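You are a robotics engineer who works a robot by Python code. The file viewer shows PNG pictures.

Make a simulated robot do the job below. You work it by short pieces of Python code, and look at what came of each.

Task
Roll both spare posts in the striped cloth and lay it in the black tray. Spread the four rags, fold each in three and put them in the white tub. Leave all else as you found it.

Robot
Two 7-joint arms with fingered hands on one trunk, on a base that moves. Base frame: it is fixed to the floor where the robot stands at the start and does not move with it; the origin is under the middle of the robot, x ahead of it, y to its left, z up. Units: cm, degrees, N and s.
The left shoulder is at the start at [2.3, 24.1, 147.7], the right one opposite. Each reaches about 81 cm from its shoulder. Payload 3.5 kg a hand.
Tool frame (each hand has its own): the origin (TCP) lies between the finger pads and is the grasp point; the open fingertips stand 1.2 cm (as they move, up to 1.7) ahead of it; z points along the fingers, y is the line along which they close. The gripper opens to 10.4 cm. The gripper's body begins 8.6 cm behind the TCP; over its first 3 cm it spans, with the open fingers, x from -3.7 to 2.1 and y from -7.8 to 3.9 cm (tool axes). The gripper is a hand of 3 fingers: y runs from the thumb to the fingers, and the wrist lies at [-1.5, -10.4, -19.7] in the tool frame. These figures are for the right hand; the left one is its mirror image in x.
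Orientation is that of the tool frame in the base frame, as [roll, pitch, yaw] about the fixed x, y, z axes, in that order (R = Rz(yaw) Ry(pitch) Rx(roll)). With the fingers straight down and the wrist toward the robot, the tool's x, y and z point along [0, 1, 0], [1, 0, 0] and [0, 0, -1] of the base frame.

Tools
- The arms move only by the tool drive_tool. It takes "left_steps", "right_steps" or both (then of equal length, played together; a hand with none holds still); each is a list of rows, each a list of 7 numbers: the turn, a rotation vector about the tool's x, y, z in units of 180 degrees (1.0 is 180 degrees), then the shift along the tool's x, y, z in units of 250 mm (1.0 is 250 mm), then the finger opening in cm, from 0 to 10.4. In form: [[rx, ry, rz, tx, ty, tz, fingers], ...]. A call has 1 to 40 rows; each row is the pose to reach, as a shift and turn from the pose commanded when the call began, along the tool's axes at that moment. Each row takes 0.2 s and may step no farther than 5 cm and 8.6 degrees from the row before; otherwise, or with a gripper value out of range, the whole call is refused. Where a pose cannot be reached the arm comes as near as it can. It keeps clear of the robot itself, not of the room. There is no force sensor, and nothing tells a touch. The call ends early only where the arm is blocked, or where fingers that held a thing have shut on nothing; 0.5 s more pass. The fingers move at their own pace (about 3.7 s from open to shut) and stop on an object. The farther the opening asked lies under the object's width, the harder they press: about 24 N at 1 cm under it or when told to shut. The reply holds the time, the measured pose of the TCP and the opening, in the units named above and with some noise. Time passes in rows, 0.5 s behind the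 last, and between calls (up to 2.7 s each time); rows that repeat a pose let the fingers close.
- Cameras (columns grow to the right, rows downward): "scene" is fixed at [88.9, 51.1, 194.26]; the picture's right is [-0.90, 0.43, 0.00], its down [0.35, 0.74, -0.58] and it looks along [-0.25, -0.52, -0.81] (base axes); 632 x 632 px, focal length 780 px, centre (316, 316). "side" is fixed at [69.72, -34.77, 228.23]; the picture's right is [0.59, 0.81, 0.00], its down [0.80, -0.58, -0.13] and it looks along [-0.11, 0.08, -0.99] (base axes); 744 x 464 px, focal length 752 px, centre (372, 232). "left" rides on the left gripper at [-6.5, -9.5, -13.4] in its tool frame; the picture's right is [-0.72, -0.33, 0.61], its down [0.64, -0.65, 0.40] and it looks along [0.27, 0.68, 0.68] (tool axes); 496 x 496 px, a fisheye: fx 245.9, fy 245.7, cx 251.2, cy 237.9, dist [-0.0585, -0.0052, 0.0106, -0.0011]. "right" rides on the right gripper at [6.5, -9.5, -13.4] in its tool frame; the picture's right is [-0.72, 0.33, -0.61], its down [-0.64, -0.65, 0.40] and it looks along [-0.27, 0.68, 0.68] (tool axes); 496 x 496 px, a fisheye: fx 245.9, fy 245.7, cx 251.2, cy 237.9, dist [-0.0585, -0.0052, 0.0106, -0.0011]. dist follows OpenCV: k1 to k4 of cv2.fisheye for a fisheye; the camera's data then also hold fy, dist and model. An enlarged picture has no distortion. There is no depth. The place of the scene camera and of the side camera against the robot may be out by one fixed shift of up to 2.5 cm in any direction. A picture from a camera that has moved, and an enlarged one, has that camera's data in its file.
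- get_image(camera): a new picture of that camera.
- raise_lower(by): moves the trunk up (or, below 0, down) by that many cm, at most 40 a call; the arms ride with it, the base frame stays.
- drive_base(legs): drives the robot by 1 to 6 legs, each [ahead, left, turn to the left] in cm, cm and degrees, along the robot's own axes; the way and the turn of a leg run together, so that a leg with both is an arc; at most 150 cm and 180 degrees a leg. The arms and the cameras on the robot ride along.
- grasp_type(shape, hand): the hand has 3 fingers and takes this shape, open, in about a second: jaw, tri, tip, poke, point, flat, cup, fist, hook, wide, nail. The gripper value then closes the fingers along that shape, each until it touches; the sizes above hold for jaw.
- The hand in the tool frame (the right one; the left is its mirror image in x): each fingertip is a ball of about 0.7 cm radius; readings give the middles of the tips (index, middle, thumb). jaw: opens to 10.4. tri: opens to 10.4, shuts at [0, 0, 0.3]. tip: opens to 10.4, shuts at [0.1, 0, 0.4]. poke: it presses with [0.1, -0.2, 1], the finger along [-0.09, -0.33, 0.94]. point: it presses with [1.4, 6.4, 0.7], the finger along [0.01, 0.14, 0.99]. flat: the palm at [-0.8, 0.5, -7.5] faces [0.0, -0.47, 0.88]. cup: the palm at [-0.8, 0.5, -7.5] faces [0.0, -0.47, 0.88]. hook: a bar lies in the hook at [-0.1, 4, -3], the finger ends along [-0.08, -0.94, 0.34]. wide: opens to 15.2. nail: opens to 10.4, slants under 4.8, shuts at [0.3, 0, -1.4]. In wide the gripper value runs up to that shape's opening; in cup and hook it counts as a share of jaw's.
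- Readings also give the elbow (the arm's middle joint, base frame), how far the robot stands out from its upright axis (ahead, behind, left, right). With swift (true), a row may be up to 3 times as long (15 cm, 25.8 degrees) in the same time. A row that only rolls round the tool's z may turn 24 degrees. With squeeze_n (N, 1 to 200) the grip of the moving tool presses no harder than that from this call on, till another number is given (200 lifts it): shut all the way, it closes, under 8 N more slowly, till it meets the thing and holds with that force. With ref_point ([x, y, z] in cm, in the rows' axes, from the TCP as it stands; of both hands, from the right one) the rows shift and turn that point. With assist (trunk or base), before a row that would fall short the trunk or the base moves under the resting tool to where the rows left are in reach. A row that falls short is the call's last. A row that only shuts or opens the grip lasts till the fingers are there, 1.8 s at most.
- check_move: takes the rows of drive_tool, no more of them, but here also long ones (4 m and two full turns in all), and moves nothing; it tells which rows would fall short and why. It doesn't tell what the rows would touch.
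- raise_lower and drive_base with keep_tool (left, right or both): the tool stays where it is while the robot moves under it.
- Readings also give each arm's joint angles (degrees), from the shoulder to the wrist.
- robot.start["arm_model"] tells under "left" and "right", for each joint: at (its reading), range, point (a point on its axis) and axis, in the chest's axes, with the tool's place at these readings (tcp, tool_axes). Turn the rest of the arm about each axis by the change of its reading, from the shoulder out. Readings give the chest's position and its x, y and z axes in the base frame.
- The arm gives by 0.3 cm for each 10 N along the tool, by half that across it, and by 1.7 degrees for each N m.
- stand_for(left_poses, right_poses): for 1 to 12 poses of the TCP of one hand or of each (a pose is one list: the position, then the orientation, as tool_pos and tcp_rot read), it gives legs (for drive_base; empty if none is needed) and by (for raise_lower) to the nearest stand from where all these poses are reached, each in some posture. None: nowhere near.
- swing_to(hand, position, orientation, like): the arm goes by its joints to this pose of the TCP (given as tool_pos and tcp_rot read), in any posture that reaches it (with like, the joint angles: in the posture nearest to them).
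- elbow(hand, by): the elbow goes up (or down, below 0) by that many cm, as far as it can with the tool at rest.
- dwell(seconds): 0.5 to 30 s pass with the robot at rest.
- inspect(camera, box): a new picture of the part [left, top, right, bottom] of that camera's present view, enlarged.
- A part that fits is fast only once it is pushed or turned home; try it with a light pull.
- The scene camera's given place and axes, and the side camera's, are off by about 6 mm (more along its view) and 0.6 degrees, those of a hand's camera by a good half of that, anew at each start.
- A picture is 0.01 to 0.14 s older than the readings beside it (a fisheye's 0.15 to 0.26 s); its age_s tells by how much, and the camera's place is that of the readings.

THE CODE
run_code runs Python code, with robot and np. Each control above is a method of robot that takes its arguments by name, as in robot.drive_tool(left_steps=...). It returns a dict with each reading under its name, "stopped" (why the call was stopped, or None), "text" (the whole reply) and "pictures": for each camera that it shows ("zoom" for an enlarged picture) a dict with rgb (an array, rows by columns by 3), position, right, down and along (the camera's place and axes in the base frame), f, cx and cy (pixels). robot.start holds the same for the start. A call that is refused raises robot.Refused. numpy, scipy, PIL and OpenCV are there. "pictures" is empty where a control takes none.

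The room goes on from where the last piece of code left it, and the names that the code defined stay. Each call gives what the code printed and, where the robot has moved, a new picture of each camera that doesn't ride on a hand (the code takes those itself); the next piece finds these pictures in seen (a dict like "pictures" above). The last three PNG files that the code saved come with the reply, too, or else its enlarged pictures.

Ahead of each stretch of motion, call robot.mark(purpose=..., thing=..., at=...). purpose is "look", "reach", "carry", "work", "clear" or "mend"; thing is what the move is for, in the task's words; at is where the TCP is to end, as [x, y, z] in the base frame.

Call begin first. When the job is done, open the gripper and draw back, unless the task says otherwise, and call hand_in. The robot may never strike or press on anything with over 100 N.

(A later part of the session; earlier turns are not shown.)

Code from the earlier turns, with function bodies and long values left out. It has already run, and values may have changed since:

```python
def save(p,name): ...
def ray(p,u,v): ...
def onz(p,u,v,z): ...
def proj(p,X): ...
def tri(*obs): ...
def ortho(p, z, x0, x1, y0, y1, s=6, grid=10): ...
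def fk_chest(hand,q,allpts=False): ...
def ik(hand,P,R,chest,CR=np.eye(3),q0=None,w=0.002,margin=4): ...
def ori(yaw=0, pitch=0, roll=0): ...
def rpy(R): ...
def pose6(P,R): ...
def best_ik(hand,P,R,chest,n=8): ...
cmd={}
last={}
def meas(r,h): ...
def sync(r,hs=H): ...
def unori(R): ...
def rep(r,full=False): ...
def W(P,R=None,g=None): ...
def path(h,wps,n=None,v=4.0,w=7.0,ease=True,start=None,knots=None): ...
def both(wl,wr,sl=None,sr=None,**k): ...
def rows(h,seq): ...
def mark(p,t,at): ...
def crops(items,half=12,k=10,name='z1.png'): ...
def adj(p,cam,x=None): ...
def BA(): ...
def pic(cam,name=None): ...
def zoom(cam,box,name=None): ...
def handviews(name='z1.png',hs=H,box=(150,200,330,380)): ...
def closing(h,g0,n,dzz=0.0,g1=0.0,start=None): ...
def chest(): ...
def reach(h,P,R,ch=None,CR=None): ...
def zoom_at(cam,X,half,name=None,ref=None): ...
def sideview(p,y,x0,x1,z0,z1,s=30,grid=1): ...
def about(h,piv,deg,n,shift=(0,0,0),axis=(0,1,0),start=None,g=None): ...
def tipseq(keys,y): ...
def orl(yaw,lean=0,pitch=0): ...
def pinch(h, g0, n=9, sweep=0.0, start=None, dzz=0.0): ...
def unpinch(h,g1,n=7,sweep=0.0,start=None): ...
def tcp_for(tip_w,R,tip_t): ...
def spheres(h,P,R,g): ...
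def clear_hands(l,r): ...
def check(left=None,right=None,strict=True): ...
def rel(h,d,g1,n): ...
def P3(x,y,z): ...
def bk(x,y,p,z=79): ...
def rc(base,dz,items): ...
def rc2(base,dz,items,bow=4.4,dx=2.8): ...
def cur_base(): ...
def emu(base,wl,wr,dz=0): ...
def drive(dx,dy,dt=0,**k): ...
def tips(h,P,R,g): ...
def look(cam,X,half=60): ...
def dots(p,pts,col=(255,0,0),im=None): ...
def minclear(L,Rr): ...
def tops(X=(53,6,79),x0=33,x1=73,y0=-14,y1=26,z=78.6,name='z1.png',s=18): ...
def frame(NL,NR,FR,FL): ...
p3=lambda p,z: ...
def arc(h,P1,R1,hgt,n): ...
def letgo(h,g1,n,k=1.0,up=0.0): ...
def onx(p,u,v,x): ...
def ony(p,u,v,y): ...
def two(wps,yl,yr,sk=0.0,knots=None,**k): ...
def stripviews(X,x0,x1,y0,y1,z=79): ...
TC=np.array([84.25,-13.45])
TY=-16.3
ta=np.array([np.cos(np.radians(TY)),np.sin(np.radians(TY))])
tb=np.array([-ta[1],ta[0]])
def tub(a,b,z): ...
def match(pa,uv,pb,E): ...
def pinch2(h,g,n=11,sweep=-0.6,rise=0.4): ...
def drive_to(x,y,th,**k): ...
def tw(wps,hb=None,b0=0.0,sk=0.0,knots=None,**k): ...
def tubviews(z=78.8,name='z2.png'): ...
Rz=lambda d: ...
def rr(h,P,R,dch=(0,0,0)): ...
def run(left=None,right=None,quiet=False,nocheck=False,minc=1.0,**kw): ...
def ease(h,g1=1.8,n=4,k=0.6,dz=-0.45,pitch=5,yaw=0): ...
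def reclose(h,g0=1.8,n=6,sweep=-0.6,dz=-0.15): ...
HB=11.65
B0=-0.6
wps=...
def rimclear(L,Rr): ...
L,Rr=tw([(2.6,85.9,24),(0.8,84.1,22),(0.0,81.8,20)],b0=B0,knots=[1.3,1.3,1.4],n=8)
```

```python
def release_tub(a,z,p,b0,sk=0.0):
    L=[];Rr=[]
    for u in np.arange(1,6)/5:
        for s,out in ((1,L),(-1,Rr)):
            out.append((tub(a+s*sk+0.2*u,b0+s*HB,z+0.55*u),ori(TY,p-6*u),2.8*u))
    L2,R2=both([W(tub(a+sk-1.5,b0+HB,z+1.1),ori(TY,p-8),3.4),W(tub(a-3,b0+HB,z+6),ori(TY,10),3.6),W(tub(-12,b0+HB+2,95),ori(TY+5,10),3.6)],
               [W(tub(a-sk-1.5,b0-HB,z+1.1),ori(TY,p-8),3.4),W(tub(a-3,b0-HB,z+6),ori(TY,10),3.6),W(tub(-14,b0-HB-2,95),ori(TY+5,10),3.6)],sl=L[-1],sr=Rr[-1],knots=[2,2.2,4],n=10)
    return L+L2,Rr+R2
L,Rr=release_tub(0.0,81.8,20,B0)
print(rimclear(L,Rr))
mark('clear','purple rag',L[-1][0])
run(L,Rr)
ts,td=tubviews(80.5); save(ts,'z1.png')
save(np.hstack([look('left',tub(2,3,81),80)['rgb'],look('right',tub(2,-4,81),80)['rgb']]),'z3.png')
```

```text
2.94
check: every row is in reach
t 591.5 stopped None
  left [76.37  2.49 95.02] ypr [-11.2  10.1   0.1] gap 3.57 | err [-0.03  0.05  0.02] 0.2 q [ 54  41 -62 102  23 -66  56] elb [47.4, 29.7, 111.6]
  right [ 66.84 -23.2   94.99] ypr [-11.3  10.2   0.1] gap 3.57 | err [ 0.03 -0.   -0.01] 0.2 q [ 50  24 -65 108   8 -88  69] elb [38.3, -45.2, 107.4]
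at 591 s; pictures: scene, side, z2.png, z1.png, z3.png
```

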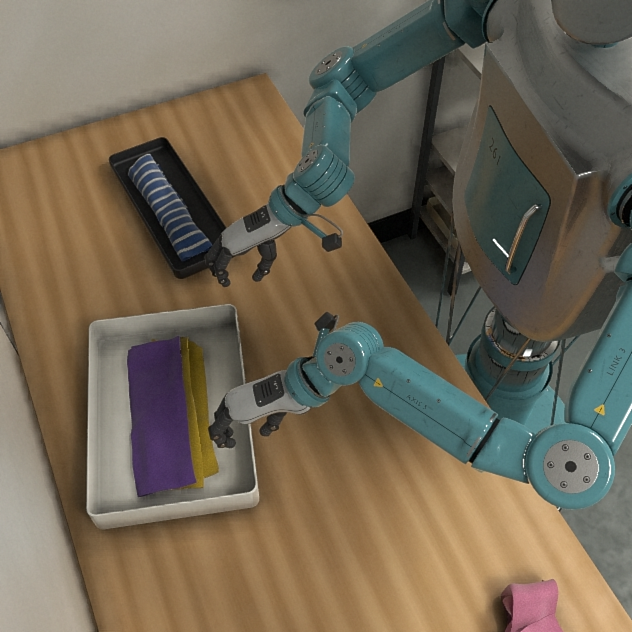

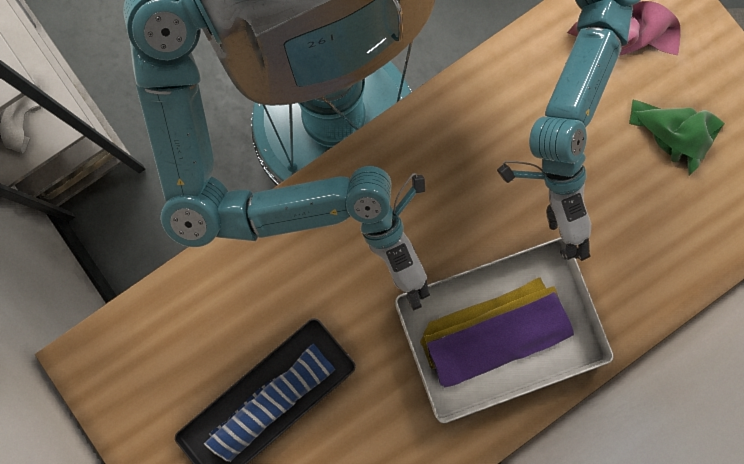

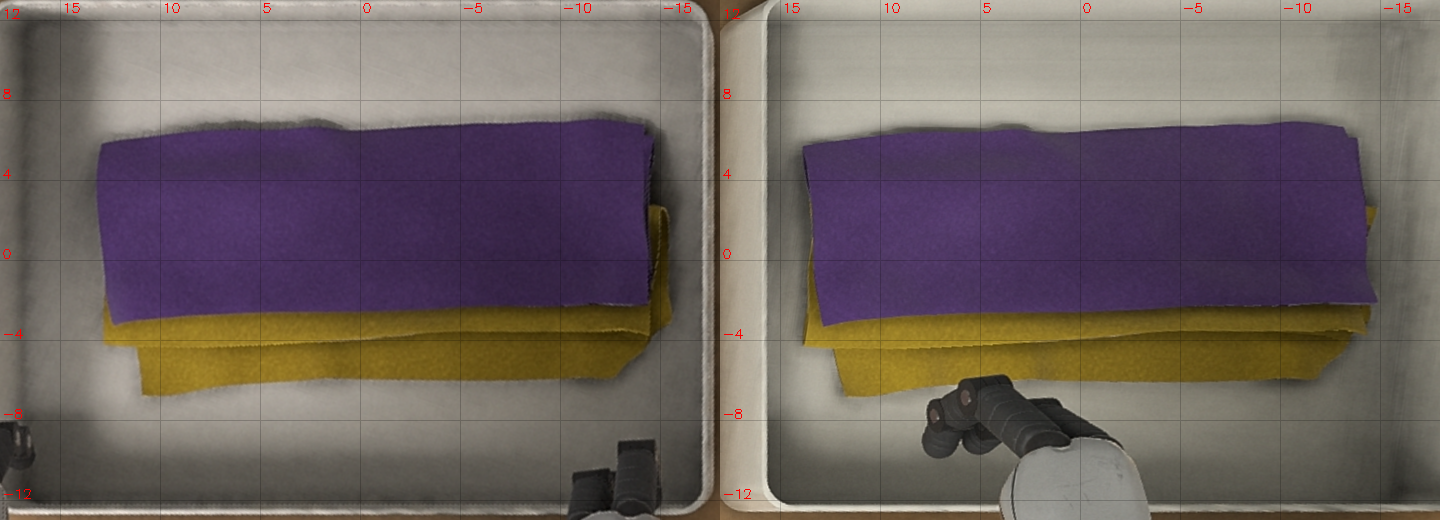

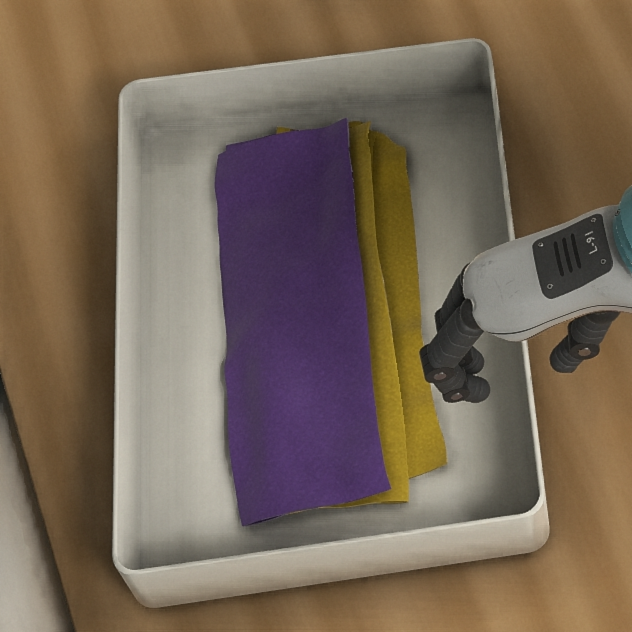

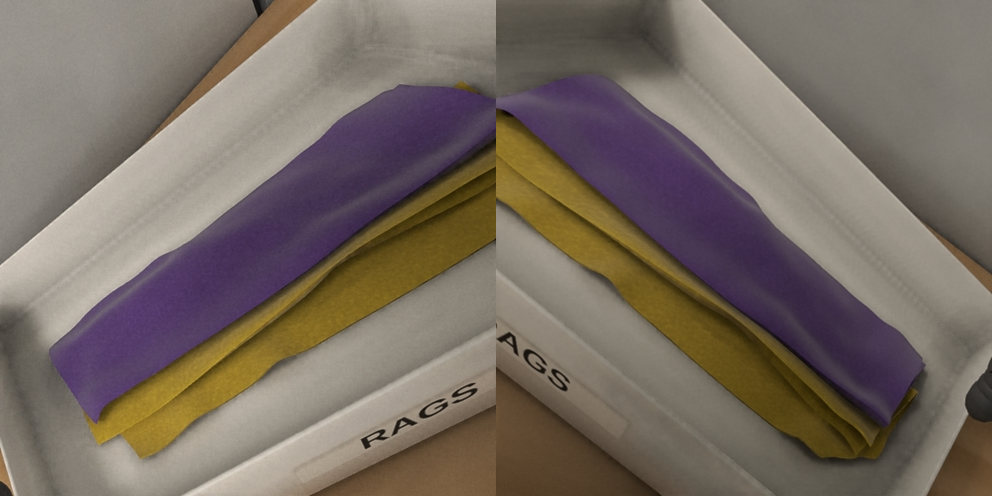

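```python
zg=zoom_at('side',[72,40,80],48,'z1.png'); zp=zoom_at('side',[52,44,80],48,'z2.png')
p=look('left',(70,40,80),50); q=look('right',(62,42,80),50); save(np.hstack([p['rgb'],q['rgb']]),'z3.png')
```

```text
at 591 s; pictures: z1.png, z2.png, z3.png
```

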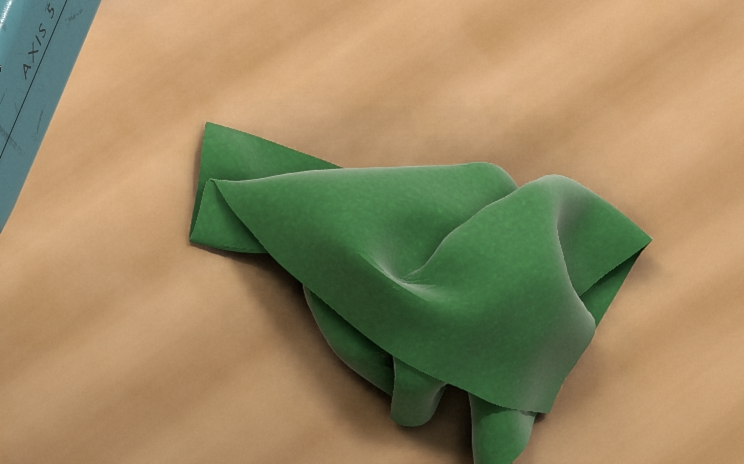

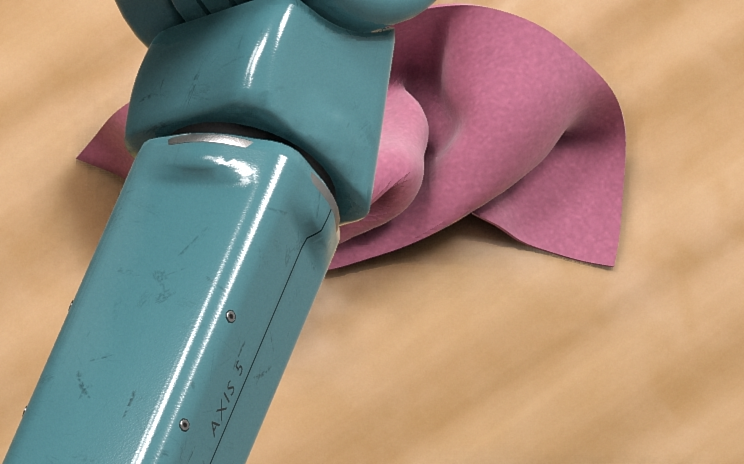

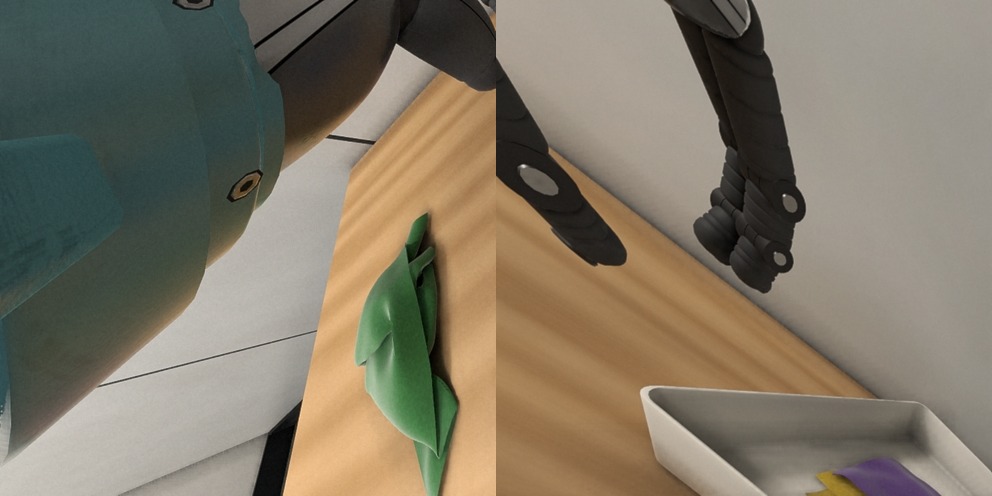

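```python
mark('reach','green rag',(65,37.5,79))
r=drive_to(16.5,28,0)
zg=zoom_at('side',[72,40,80],48,'z1.png')
p=look('left',(75,40,80),90); q=look('right',(72,40,80),70); save(np.hstack([p['rgb'],q['rgb']]),'z3.png')
```

```text
t 593.9 stopped None
  left [74.2  46.7  95.02] ypr [-3.1 10.1  0.1] gap 3.57 | err [0. 0. 0.] 0.0 q [ 54  41 -62 102  23 -66  56] elb [41.7, 69.6, 111.6]
  right [68.39 19.94 94.99] ypr [-3.2 10.2  0.1] gap 3.57 | err [0. 0. 0.] 0.0 q [ 50  24 -65 108   8 -88  68] elb [43.19, -5.8, 107.4]
[16.76, 28.1, -0.5]
at 594 s; pictures: scene, side, z1.png, z3.png
```

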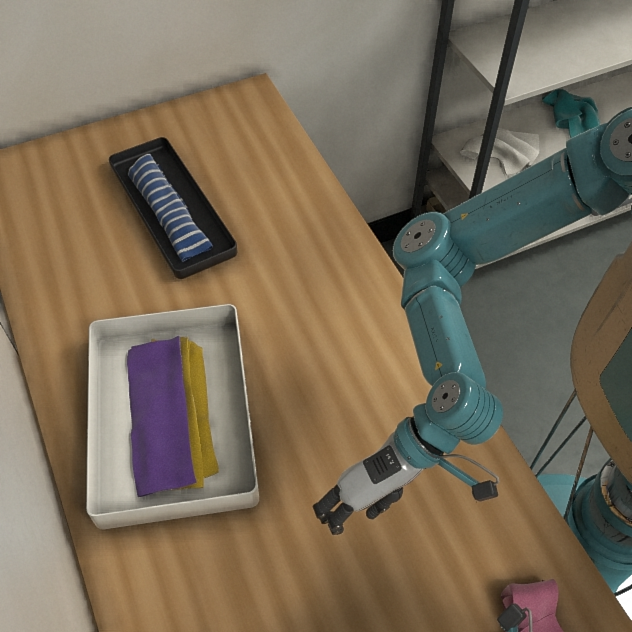

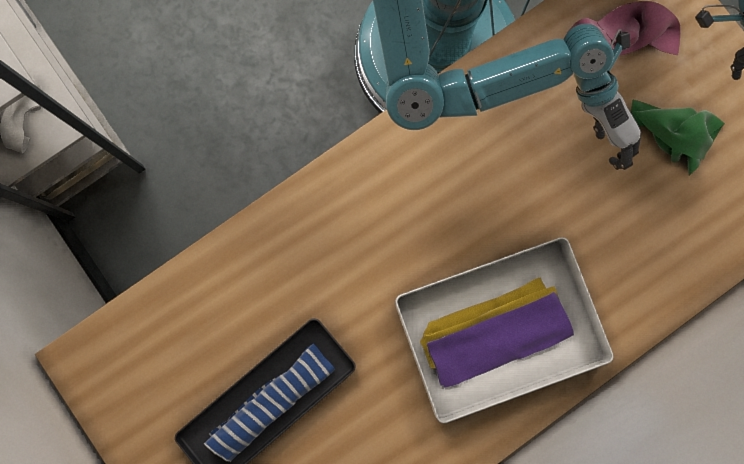

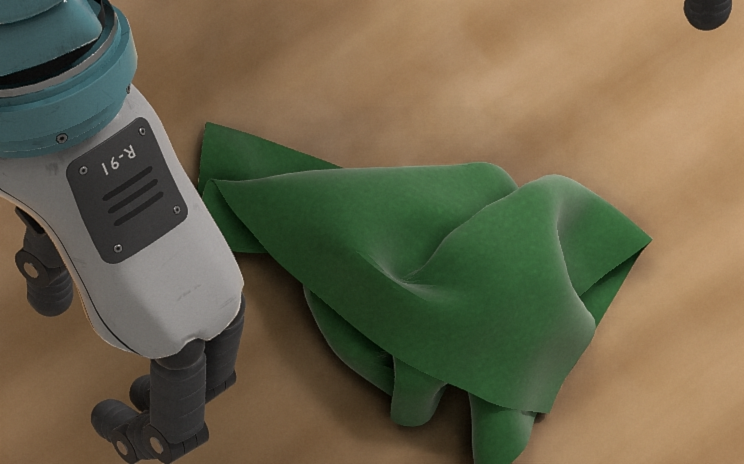

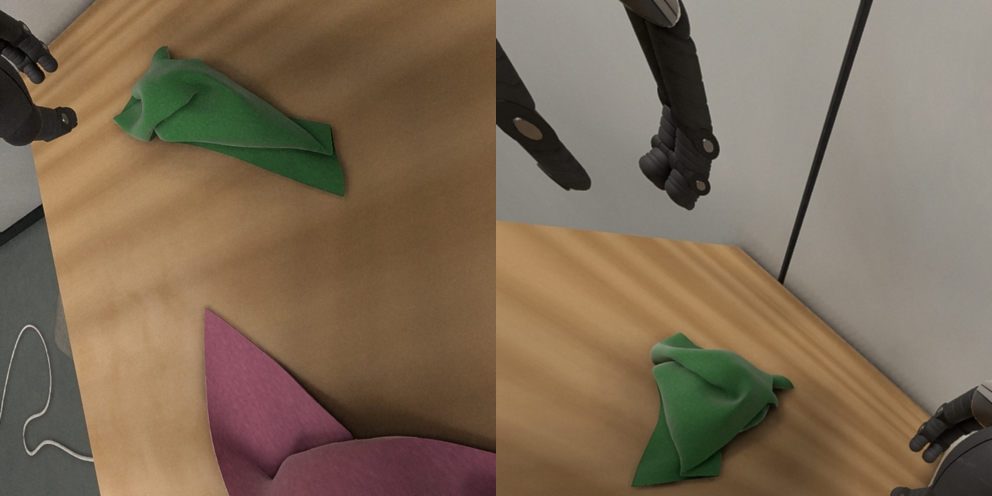

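```python
g1=look('left',(73,39,80),42); g2=look('right',(72,39,80),42); save(g1,'z1.png'); save(g2,'z2.png')
zg=zoom_at('side',[76,40,80],45,'z3.png')
```

```text
at 594 s; pictures: z1.png, z2.png, z3.png
```

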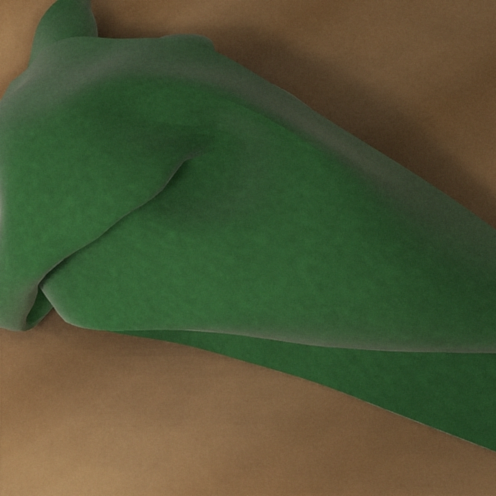

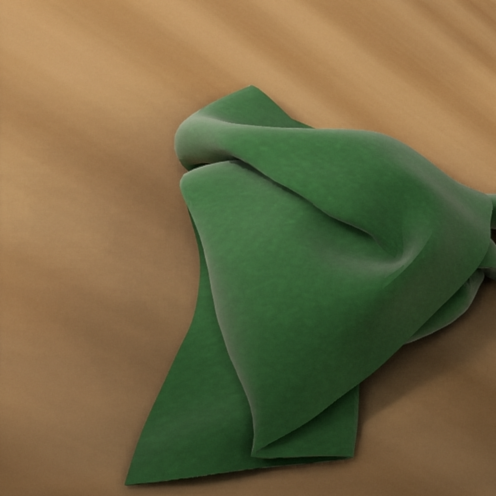

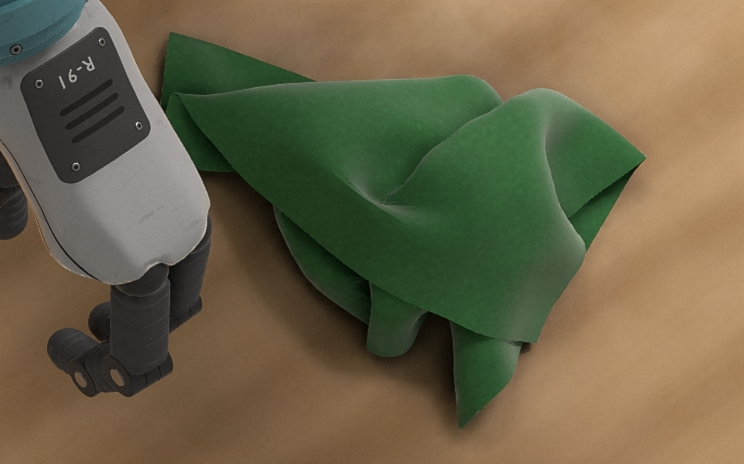

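```python
g2=look('right',(76,38.5,81),34); save(g2,'z2.png')
g1=look('left',(78,41,81),30); save(g1,'z1.png')
zg2=zoom_at('side',[79,40,80],24,'z3.png')
```

```text
at 594 s; pictures: z2.png, z1.png, z3.png
```

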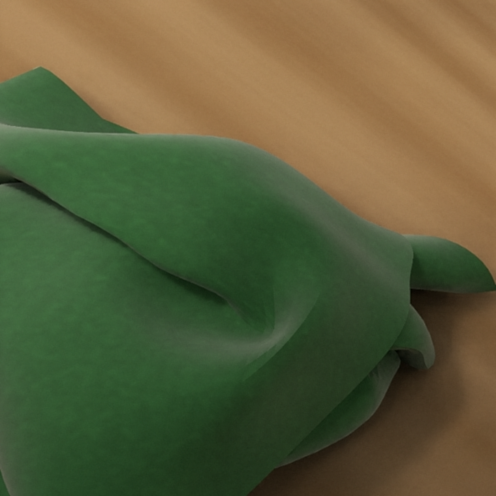

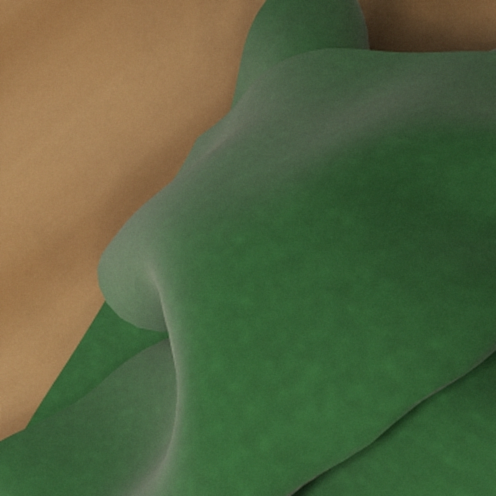

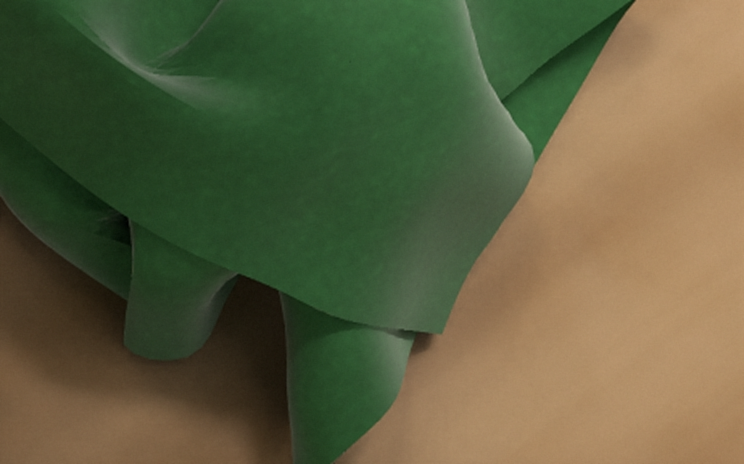

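```python
Eg=[(0,122),(60,170),(130,217),(200,255),(240,274),(285,294),(330,317),(380,327),(442,333)]
for uv in [(275,468),(330,410),(385,355),(405,322),(409,290),(411,250),(400,236)]:
    print(uv,match(g2,uv,zg2,Eg))
print('dimple',tri((g2,262,335),(zg2,150,70)))
print('tip3',tri((g2,495,288),(zg,460,428)))
print('cusp',tri((g2,40,68),(zg,645,158)))
print('C2 by z',[onz(zg2,442,333,z).round(1) for z in (78.5,79.5,80.5,81.5)])
for uv in [(175,180),(200,135),(232,112),(98,275)]:
    print('l',uv,match(g1,uv,zg2,[(442,333),(455,295),(475,260),(510,215),(535,170),(520,130)]))
print('C1',onz(zg,170,33,78.4),onz(zg,320,80,78.4),onz(zg,153,157,78.6))
```

```text
(275, 468) (array([72.45, 35.85, 77.55]), [0.58, 0.58])
(330, 410) (array([72.57, 34.68, 81.25]), [0.03, 0.03])
(385, 355) (array([74.47, 34.75, 82.2 ]), [0.0, 0.0])
(405, 322) (array([75.85, 35.22, 82.23]), [0.0, 0.0])
(409, 290) (array([77.35, 36.14, 81.75]), [0.0, 0.0])
(411, 250) (array([79.31, 37.45, 81.15]), [0.0, 0.0])
(400, 236) (array([80.14, 38.32, 80.45]), [0.01, 0.01])
dimple (array([73.5 , 37.62, 81.28]), [0.25, 0.25])
tip3 (array([82.43, 35.81, 78.68]), [0.16, 0.16])
cusp (array([78.33, 48.3 , 79.26]), [0.13, 0.13])
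C2 by z [array([81.6, 40.7, 78.5]), array([81.5, 40.2, 79.5]), array([81.4, 39.7, 80.5]), array([81.4, 39.2, 81.5])]
l (175, 180) (array([81.62, 41.02, 77.67]), [0.07, 0.07])
l (200, 135) (array([81.37, 40.17, 78.99]), [0.29, 0.29])
l (232, 112) (array([81.14, 39.61, 79.63]), [0.56, 0.56])
l (98, 275) (array([80.52, 43.46, 78.26]), [0.01, 0.01])
C1 [63.34 36.89 78.4 ] [68.33 40.51 78.4 ] [66.91 33.1  78.6 ]
at 594 s; pictures: none, as the robot has not moved
```

```python
g2=look('right',(66.5,37.5,79),34); g1=look('left',(66.5,37.5,79),34); save(np.hstack([g1['rgb'],g2['rgb']]),'z1.png')
zg2=zoom_at('side',[67,38,79],24,'z3.png')
```

```text
at 594 s; pictures: z1.png, z3.png
```

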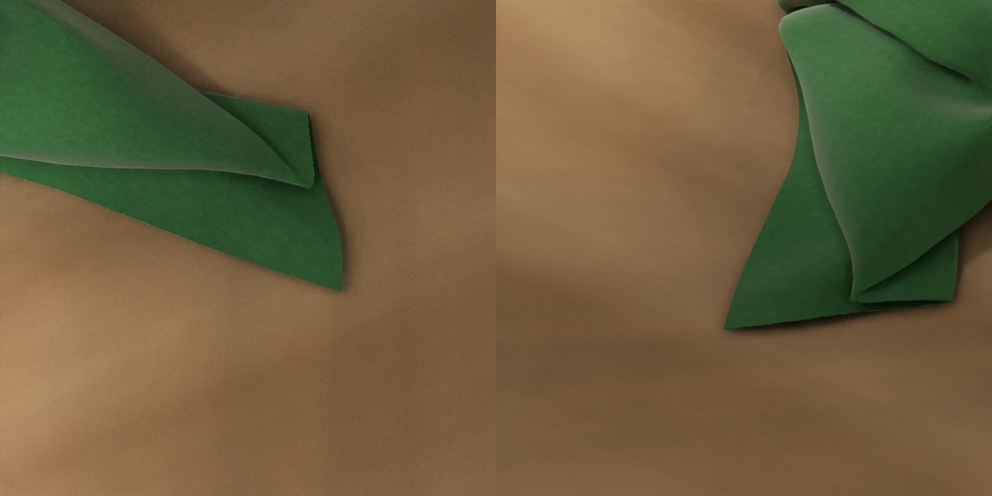

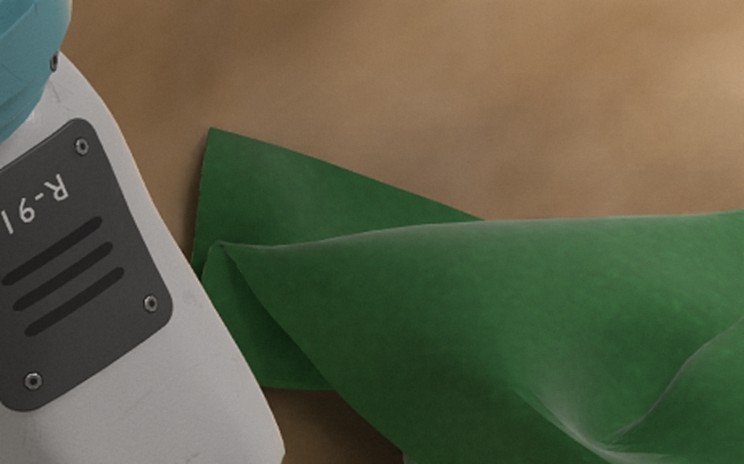

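```python
print('C1',tri((g1,343,291),(g2,228,329),(zg2,211,128)))
print('cusp',tri((g1,311,187),(g2,357,301),(zg2,218,241)))
print('pleat',tri((g1,309,112),(g2,458,301)))
Er=[(357,301),(355,255),(340,225),(325,180),(315,130),(300,85),(285,25)]
for uv in [(240,175),(200,169),(140,168),(80,165),(10,158)]: print('ridge',uv,match(g1,uv,g2,Er))
Ee=[(228,329),(245,275),(270,215),(295,165),(302,120)]
for uv in [(280,270),(200,241),(120,212),(40,183)]: print('edge',uv,match(g1,uv,g2,Ee))
Ee=[(228,329),(280,322),(350,312),(400,309)]
for uv in [(341,250),(333,215),(320,180)]: print('edge2',uv,match(g1,uv,g2,Ee))
```

```text
C1 (array([63.17, 36.47, 78.97]), [0.05, 0.23, 0.26])
cusp (array([65.18, 34.77, 79.52]), [0.05, 0.25, 0.29])
pleat (array([66.7 , 32.63, 78.61]), [0.03, 0.03])
ridge (240, 175) (array([66.06, 35.76, 79.94]), [0.0, 0.0])
ridge (200, 169) (array([66.37, 36.65, 81.6 ]), [0.0, 0.0])
ridge (140, 168) (array([67.14, 37.75, 81.36]), [0.0, 0.0])
ridge (80, 165) (array([68.07, 38.95, 81.11]), [0.0, 0.0])
ridge (10, 158) (array([69.13, 40.5 , 81.73]), [0.0, 0.0])
edge (280, 270) (array([64.02, 37.11, 79.12]), [0.0, 0.0])
edge (200, 241) (array([65.32, 38.02, 79.27]), [0.01, 0.01])
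edge (120, 212) (array([66.86, 39.06, 79.08]), [0.01, 0.01])
edge (40, 183) (array([68.65, 40.32, 79.36]), [0.0, 0.0])
edge2 (341, 250) (array([63.84, 35.54, 78.85]), [0.01, 0.01])
edge2 (333, 215) (array([64.53, 34.86, 78.84]), [0.01, 0.01])
edge2 (320, 180) (array([65.29, 34.16, 78.51]), [0.01, 0.01])
at 594 s; pictures: none, as the robot has not moved
```

```python
Rg=ori(-30,6); yh=Rg[:,1]*[1,1,0]; yh/=np.linalg.norm(yh)
F=np.array([65.8,36.15,0]); g0=3.0; Pg=F-yh*(g0/2+0.72)+[0,0,79.2]
L,Rr=both([W(Pg-yh*2.6+[0,0,6],ori(-26,7),3.2),W(Pg-yh*1.6+[0,0,1.9],Rg,g0),W(Pg,Rg,g0)],[W((64,14,95),ori(5,8,15),3.6),W((62,11,95),ori(8,6,25),3.6),W((61,10,95),ori(10,5,30),3.6)],knots=[4.5,2,2],n=12)
mark('reach','green rag',Pg)
run(L,Rr)
p=look('left',Pg,55); q=look('right',Pg,30); save(np.hstack([p['rgb'],q['rgb']]),'z1.png'); zoom_at('side',Pg,24,'z2.png');
```

```text
check: every row is in reach
t 596.8 stopped None
  left [63.82 37.33 79.46] ypr [-30.    5.9   0. ] gap 3.23 | err [-0.06  0.07  0.26] 0.1 q [ 42  35 -75  95  16 -43  46] elb [38.7, 67.0, 106.0]
  right [60.96 10.15 95.11] ypr [ 9.9  5.1 30.2] gap 3.57 | err [-0.04  0.15  0.11] 0.3 q [ 36  64 -54 120  50 -35  54] elb [31.2, -22.09, 114.2]
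at 597 s; pictures: scene, side, z1.png, z2.png
```

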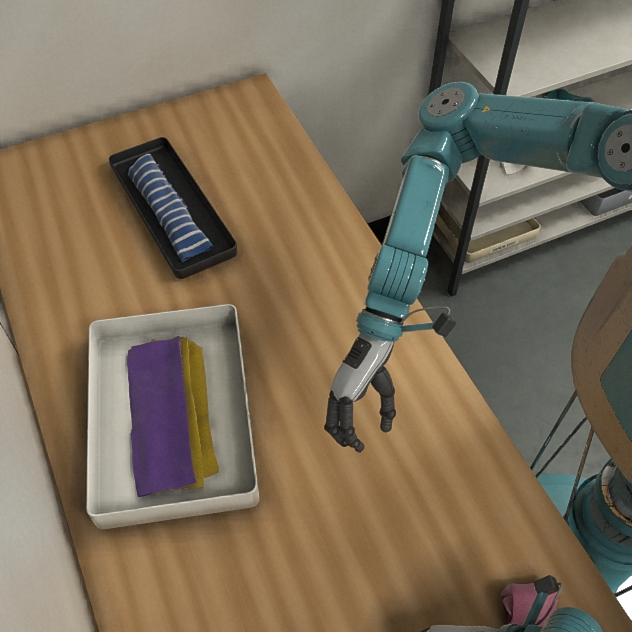

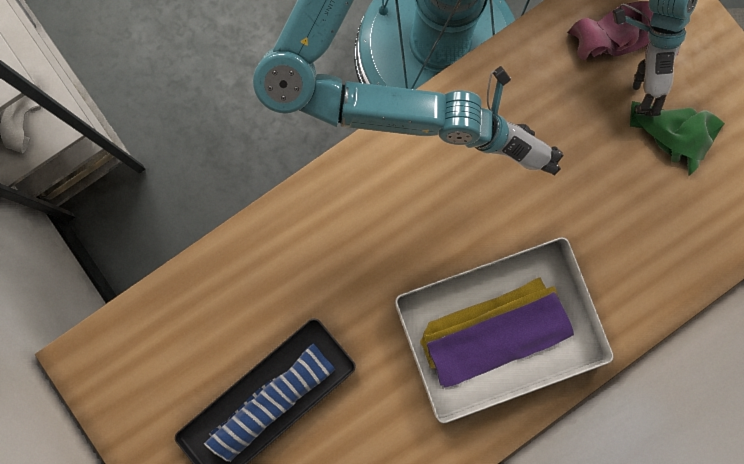

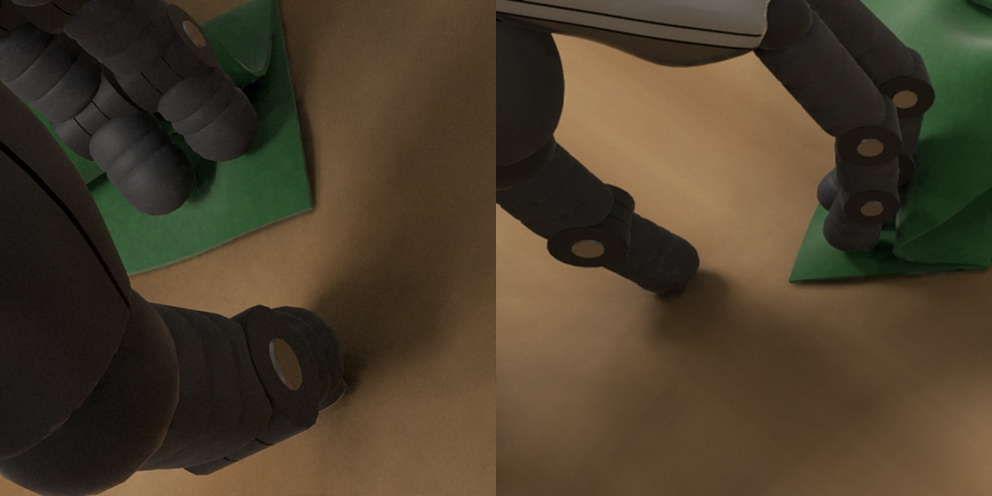

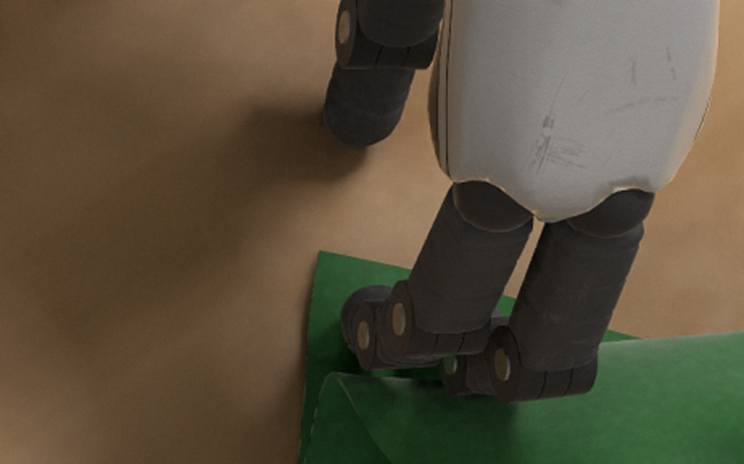

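```python
s=pinch('left',g0,10,1.0)
s=[(P+[0,0,0.1+0.25*np.clip((1.0-g),0,1)],R,g) for P,R,g in s]
run(left=s,squeeze_n=20); print(last['left_fingertips'])
p=look('left',cmd['left'][0],45); q=look('right',cmd['left'][0],24); save(np.hstack([p['rgb'],q['rgb']]),'z1.png'); zoom_at('side',Pg,24,'z2.png');
```

```text
check: every row is in reach
t 600.1 stopped None
  left [65.14 36.54 79.57] ypr [-29.9   6.    0.1] gap 0.0 | err [-0.04  0.03  0.02] 0.1 q [ 44  33 -76  92  17 -42  46] elb [39.8, 66.0, 106.3]
  right [61.04 10.09 95.09] ypr [ 9.9  5.  30.2] gap 3.57 | err [0.04 0.09 0.09] 0.2 q [ 36  64 -54 119  51 -35  53] elb [31.2, -22.09, 114.2]
[[-0.6, 0.07, 0.36], [1.2, 0.33, 0.35], [0.21, 0.03, 0.25]]
at 603 s; pictures: scene, side, z1.png, z2.png
```

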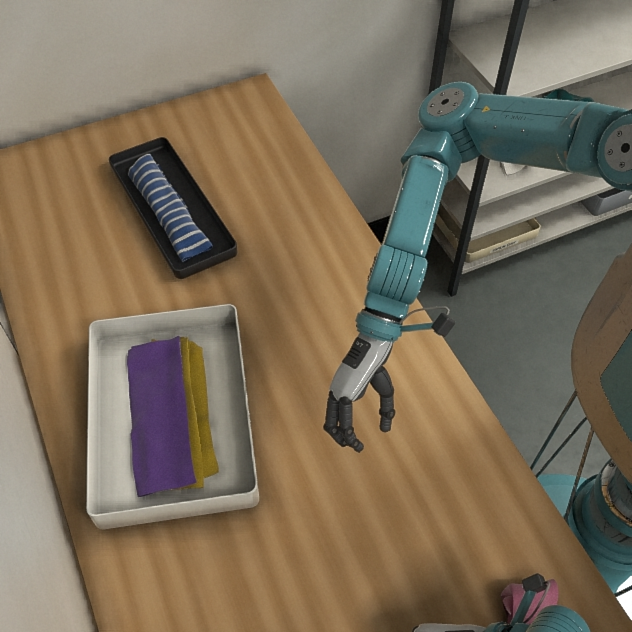

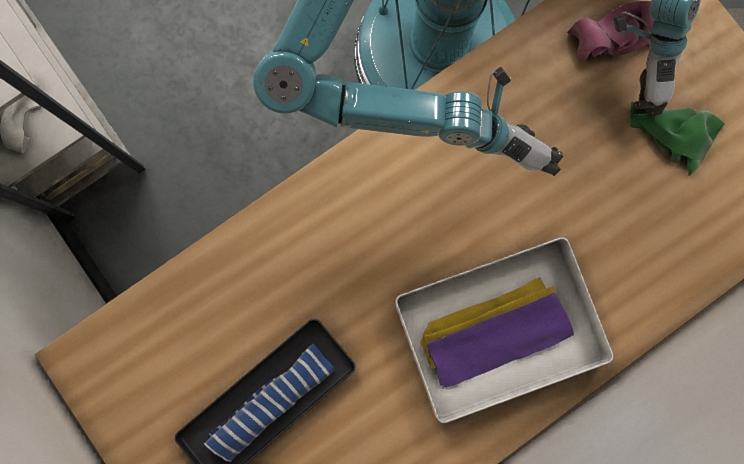

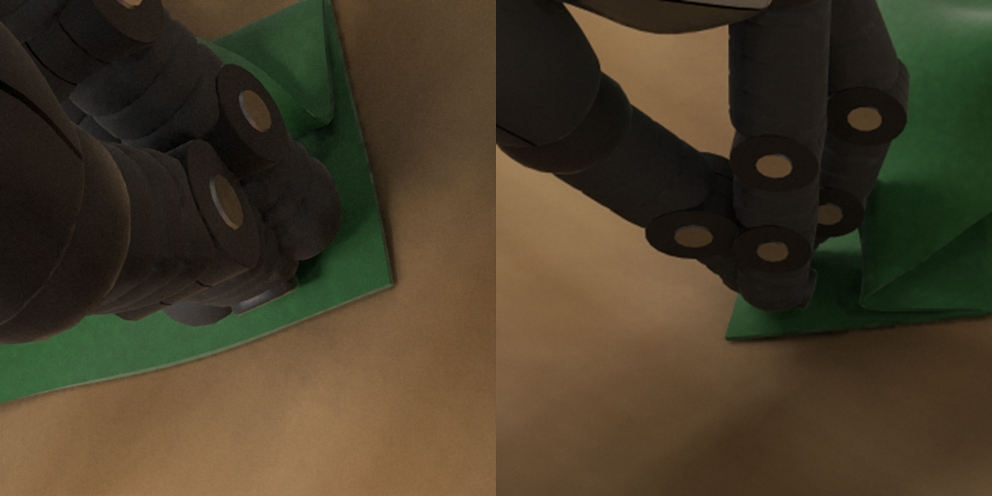

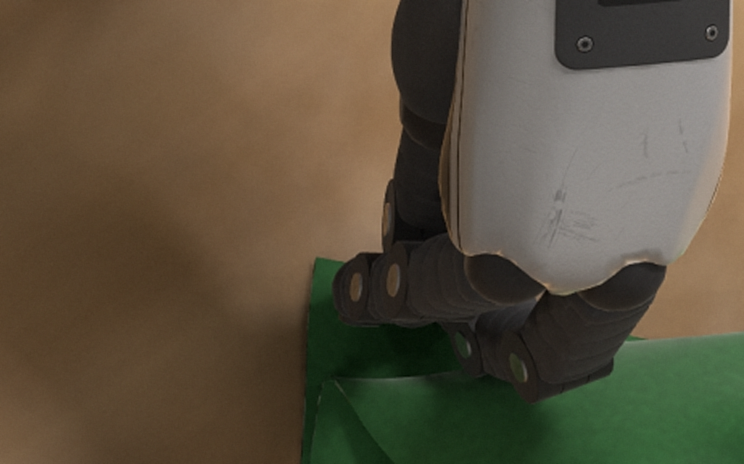

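```python
Rg=ori(-33,0); yh=Rg[:,1]
Pg=np.array([67.2,35.9,80.05]); g0=3.0
s=path('left',[W(cmd['left'][0]+[-0.3,0.2,2.2],ori(-31,4),1.0),W(Pg+[-0.4,0.2,3.4],Rg,2.8),W(Pg,Rg,g0)],knots=[2,4,3],n=10)
T=tips('left',Pg,Rg,g0); print(T)
s+=pinch('left',g0,7,0.0,start=s[-1])
mark('mend','green rag, pleat over the corner',Pg)
run(left=s,squeeze_n=20); print(last['left_fingertips'])
p=look('left',cmd['left'][0],55); q=look('right',cmd['left'][0],28); save(np.hstack([p['rgb'],q['rgb']]),'z1.png'); zoom_at('side',Pg,30,'z2.png');
```

```text
[[68.74 34.19 79.65]
 [69.66 35.61 79.65]
 [65.34 37.11 79.75]]
check: every row is in reach
t 609.3 stopped None
  left [67.12 35.85 80.03] ypr [-32.9  -0.1  -0.2] gap 0.36 | err [-0.08 -0.05 -0.02] 0.2 q [ 52  29 -79  85  33 -44  35] elb [42.8, 64.0, 108.0]
  right [61.04 10.09 95.09] ypr [ 9.9  5.  30.2] gap 3.57 | err [0.04 0.09 0.09] 0.2 q [ 36  64 -54 119  51 -35  53] elb [31.2, -22.09, 114.2]
[[-0.57, 0.63, 0.33], [1.03, 0.43, 0.1], [0.08, -0.05, -0.05]]
at 609 s; pictures: scene, side, z1.png, z2.png
```

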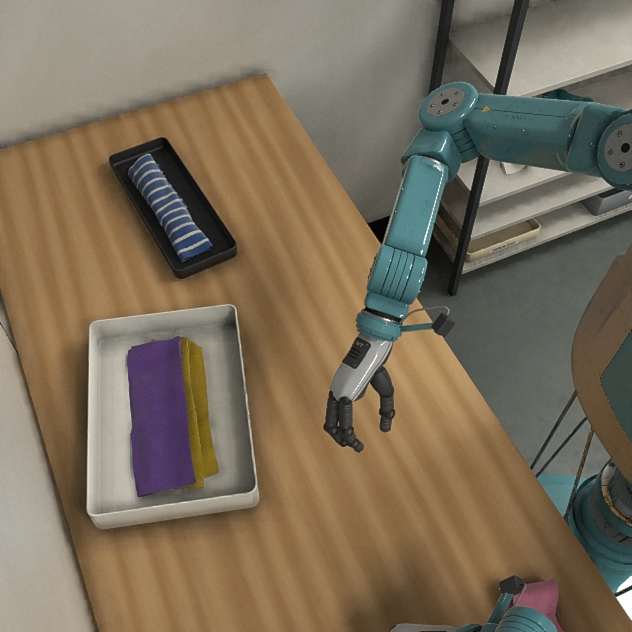

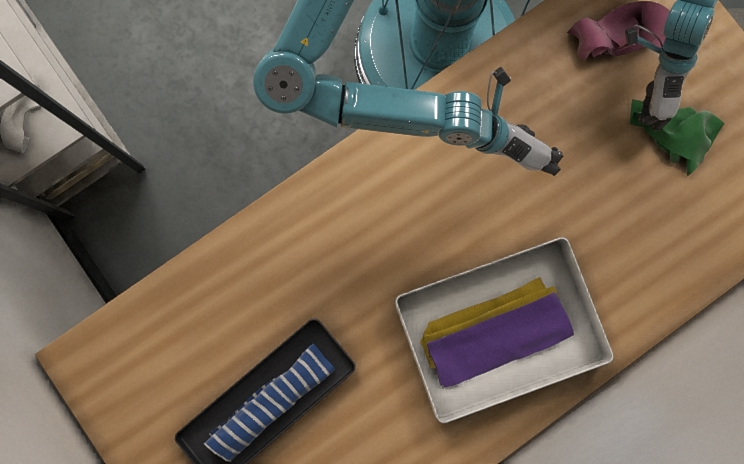

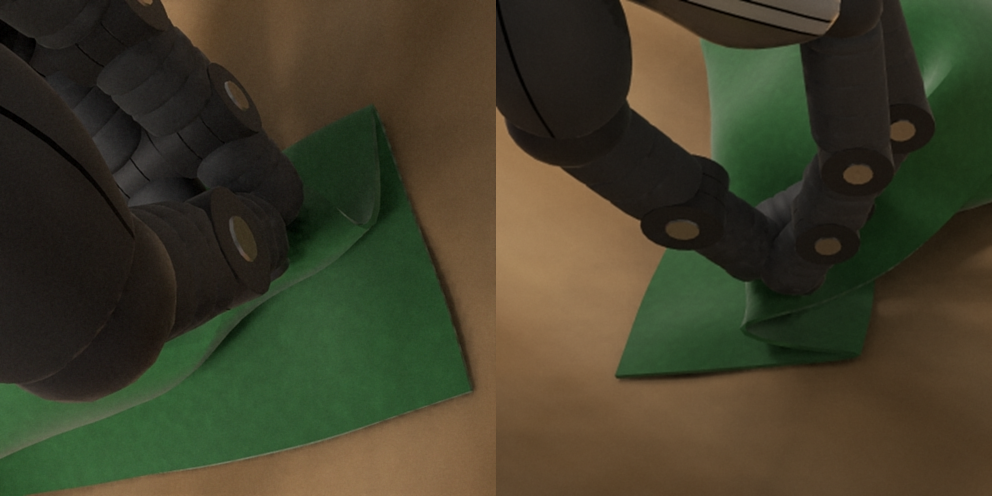

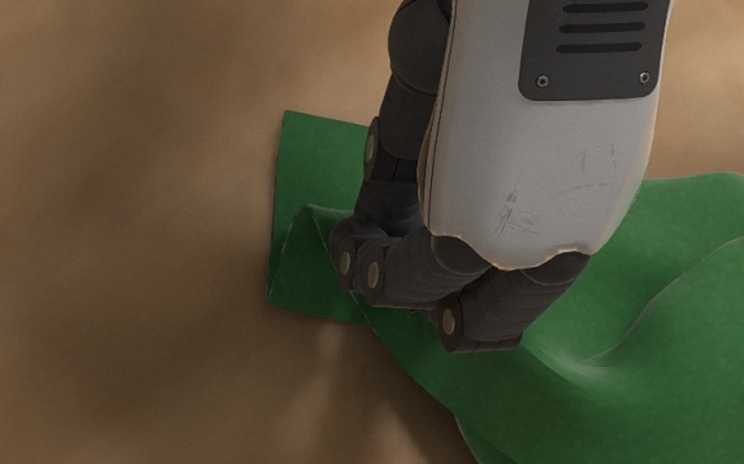

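```python
P=cmd['left'][0].copy(); d=np.array([0.55,-0.83,0])
s=path('left',[W(P+d*1.5+[0,0,0.1],None,0),W(P+d*4.5+[0,0,0.1],None,0)],n=7)
run(left=s)
p=look('left',cmd['left'][0]+[-2,2,-1],70); q=look('right',cmd['left'][0]+[-1,2,-1],34); save(np.hstack([p['rgb'],q['rgb']]),'z1.png'); zoom_at('side',[71,37,79],42,'z2.png');
```

```text
check: every row is in reach
t 611.0 stopped stopped in row 6 (left hand): the held thing left the tool; the commanded pose is now the measured one
  left [69.26 32.72 80.13] ypr [-32.9  -0.1  -0.2] gap 0.0 | err [-0.41  0.55 -0.02] 0.2 q [ 54  22 -80  77  34 -43  34] elb [44.6, 60.5, 108.2]
  right [61.06 10.07 95.09] ypr [ 9.9  5.  30.1] gap 3.57 | err [0.06 0.07 0.09] 0.2 q [ 36  64 -54 119  51 -35  53] elb [31.2, -22.0, 114.3]
time: 611.0
left_tool_pos: [69.26, 32.72, 80.13]
left_tcp_rot: [-179.9, 0.2, 57.1]
left_finger_gap: 0.0
left_shape: jaw
left_fingertips: [[-0.6, 0.32, 0.35], [1.01, 0.4, 0.47], [0.16, -0.48, 0.26]]
left_joint angles: [54.3, 21.8, -80.0, 76.6, 34.5, -43.2, 34.1]
left_elbow: [44.6, 60.5, 108.2]
right_tool_pos: [61.06, 10.07, 95.09]
right_tcp_rot: [174.2, -30.0, 102.8]
right_finger_gap: 3.57
right_shape: jaw
right_fingertips: [[0.53, 2.52, 0.38], [-1.12, 2.51, 0.44], [-0.04, -2.58, 0.28]]
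right_joint angles: [35.7, 63.6, -53.7, 119.3, 50.7, -35.1, 53.4]
right_elbow: [31.2, -22.0, 114.3]
left joints allow a turn about the tool's z of: [20.0, -100.0]
trunk travel left (down, up): [-36.3, 39.2]
robot x, y, heading: [16.94, 28.16, -0.6]
stands out: [57.0, 24.0, 40.0, 57.0]
chest position: [20.03, 28.03, 126.84]
chest axes: [[0.9965, -0.0051, -0.0829], [0.0052, 1.0, 0.0001], [0.0829, -0.0005, 0.9966]]
stopped in row 6 (left hand): the held thing left the tool; the commanded pose is now the measured one
Traceback (most recent call last):
  File "code237", line 4, in <module>
    run(left=s)
    ~~~^^^^^^^^
  File "code203", line 9, in run
    return _run(left,right,quiet,**kw)
  File "code11", line 61, in run
    rep(r,True); sync(r,list(S)); raise RuntimeError('stopped: %s'%r['stopped'])
                                  ^^^^^^^^^^^^^^^^^^^^^^^^^^^^^^^^^^^^^^^^^^^^^^
RuntimeError: stopped: stopped in row 6 (left hand): the held thing left the tool; the commanded pose is now the measured one
at 611 s; pictures: scene, side
```

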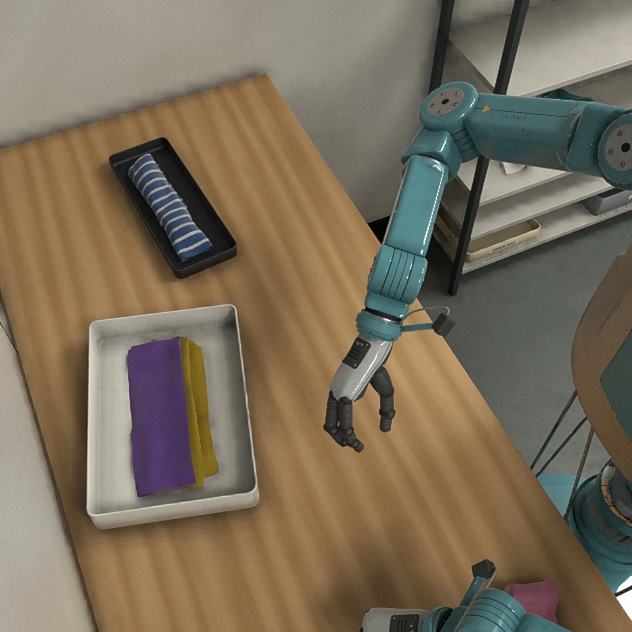

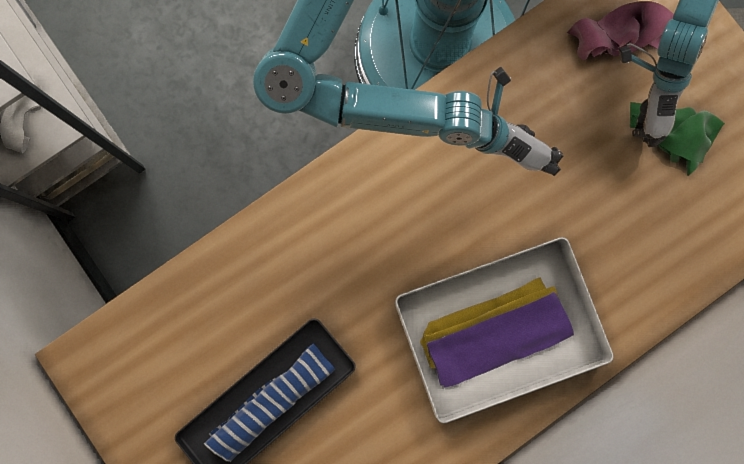

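```python
p=look('left',[66,36,79],80); q=look('right',[67,36,79],34); save(np.hstack([p['rgb'],q['rgb']]),'z1.png'); zoom_at('side',[71,37,79],42,'z2.png');
```

```text
at 615 s; pictures: z1.png, z2.png
```

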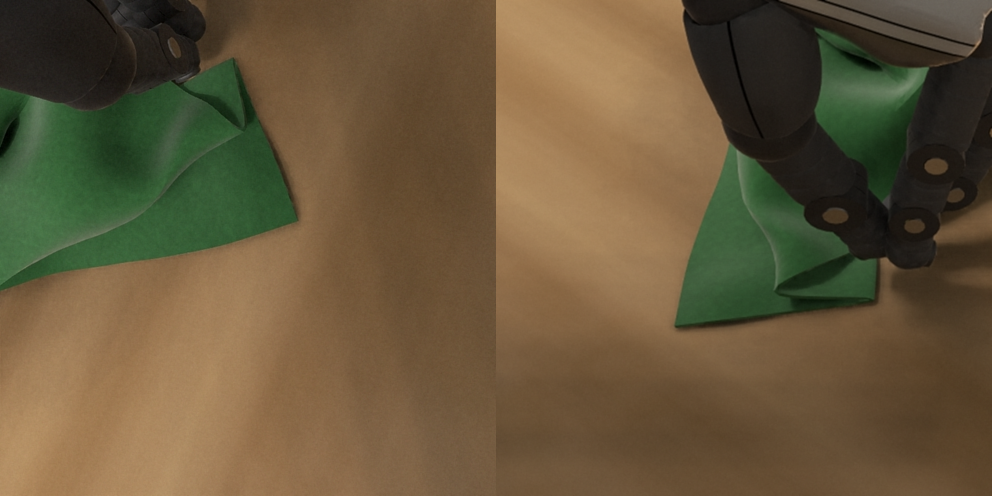

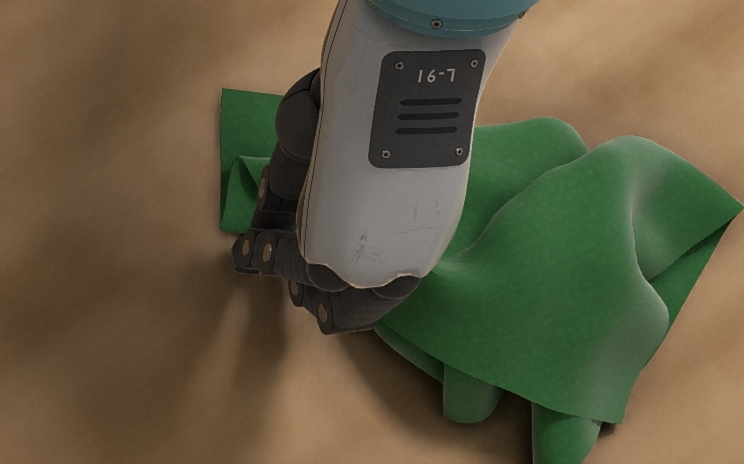

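```python
zg=zoom_at('side',[71,37,79],42)
print('C1',tri((p,297,221),(q,179,327),(zg,222,88)))
print('cusp',tri((p,243,130),(q,279,291),(zg,237,156)))
Ee=[(179,327),(184,290),(192,250),(215,190),(232,145)]
for uv in [(250,235),(200,250),(150,259),(100,266),(50,275),(10,287)]: print('edge',uv,match(p,uv,q,Ee),onz(p,*uv,78.4).round(1))
Er=[(279,291),(279,260),(268,232),(245,200),(240,150)]
for uv in [(200,155),(170,190),(135,216),(80,240),(30,268)]: print('ridge',uv,match(p,uv,q,Er))
```

```text
C1 (array([63.48, 36.1 , 78.07]), [0.12, 0.12, 0.21])
cusp (array([65.83, 34.55, 78.84]), [0.12, 0.14, 0.22])
edge (250, 235) (array([64.54, 37.09, 78.36]), [0.01, 0.01]) [64.5 37.1 78.4]
edge (200, 250) (array([65.88, 38.45, 78.39]), [0.0, 0.0]) [65.9 38.4 78.4]
edge (150, 259) (array([67.46, 39.83, 78.36]), [0.0, 0.0]) [67.4 39.8 78.4]
edge (100, 266) (array([69.19, 41.28, 78.46]), [0.01, 0.01]) [69.2 41.3 78.4]
edge (50, 275) (array([70.11, 42.21, 78.67]), [0.75, 0.75]) [71.3 43.1 78.4]
edge (10, 287) (array([69.92, 42.03, 79.77]), [1.44, 1.44]) [73.  44.8 78.4]
ridge (200, 155) (array([66.75, 35.81, 79.2 ]), [0.01, 0.01])
ridge (170, 190) (array([67.34, 37.36, 79.1 ]), [0.0, 0.0])
ridge (135, 216) (array([67.95, 38.65, 79.47]), [0.01, 0.01])
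ridge (80, 240) (array([69.24, 40.36, 79.5 ]), [0.36, 0.36])
ridge (30, 268) (array([70.04, 41.67, 79.37]), [1.2, 1.2])
at 618 s; pictures: 1390_zoom.png
```

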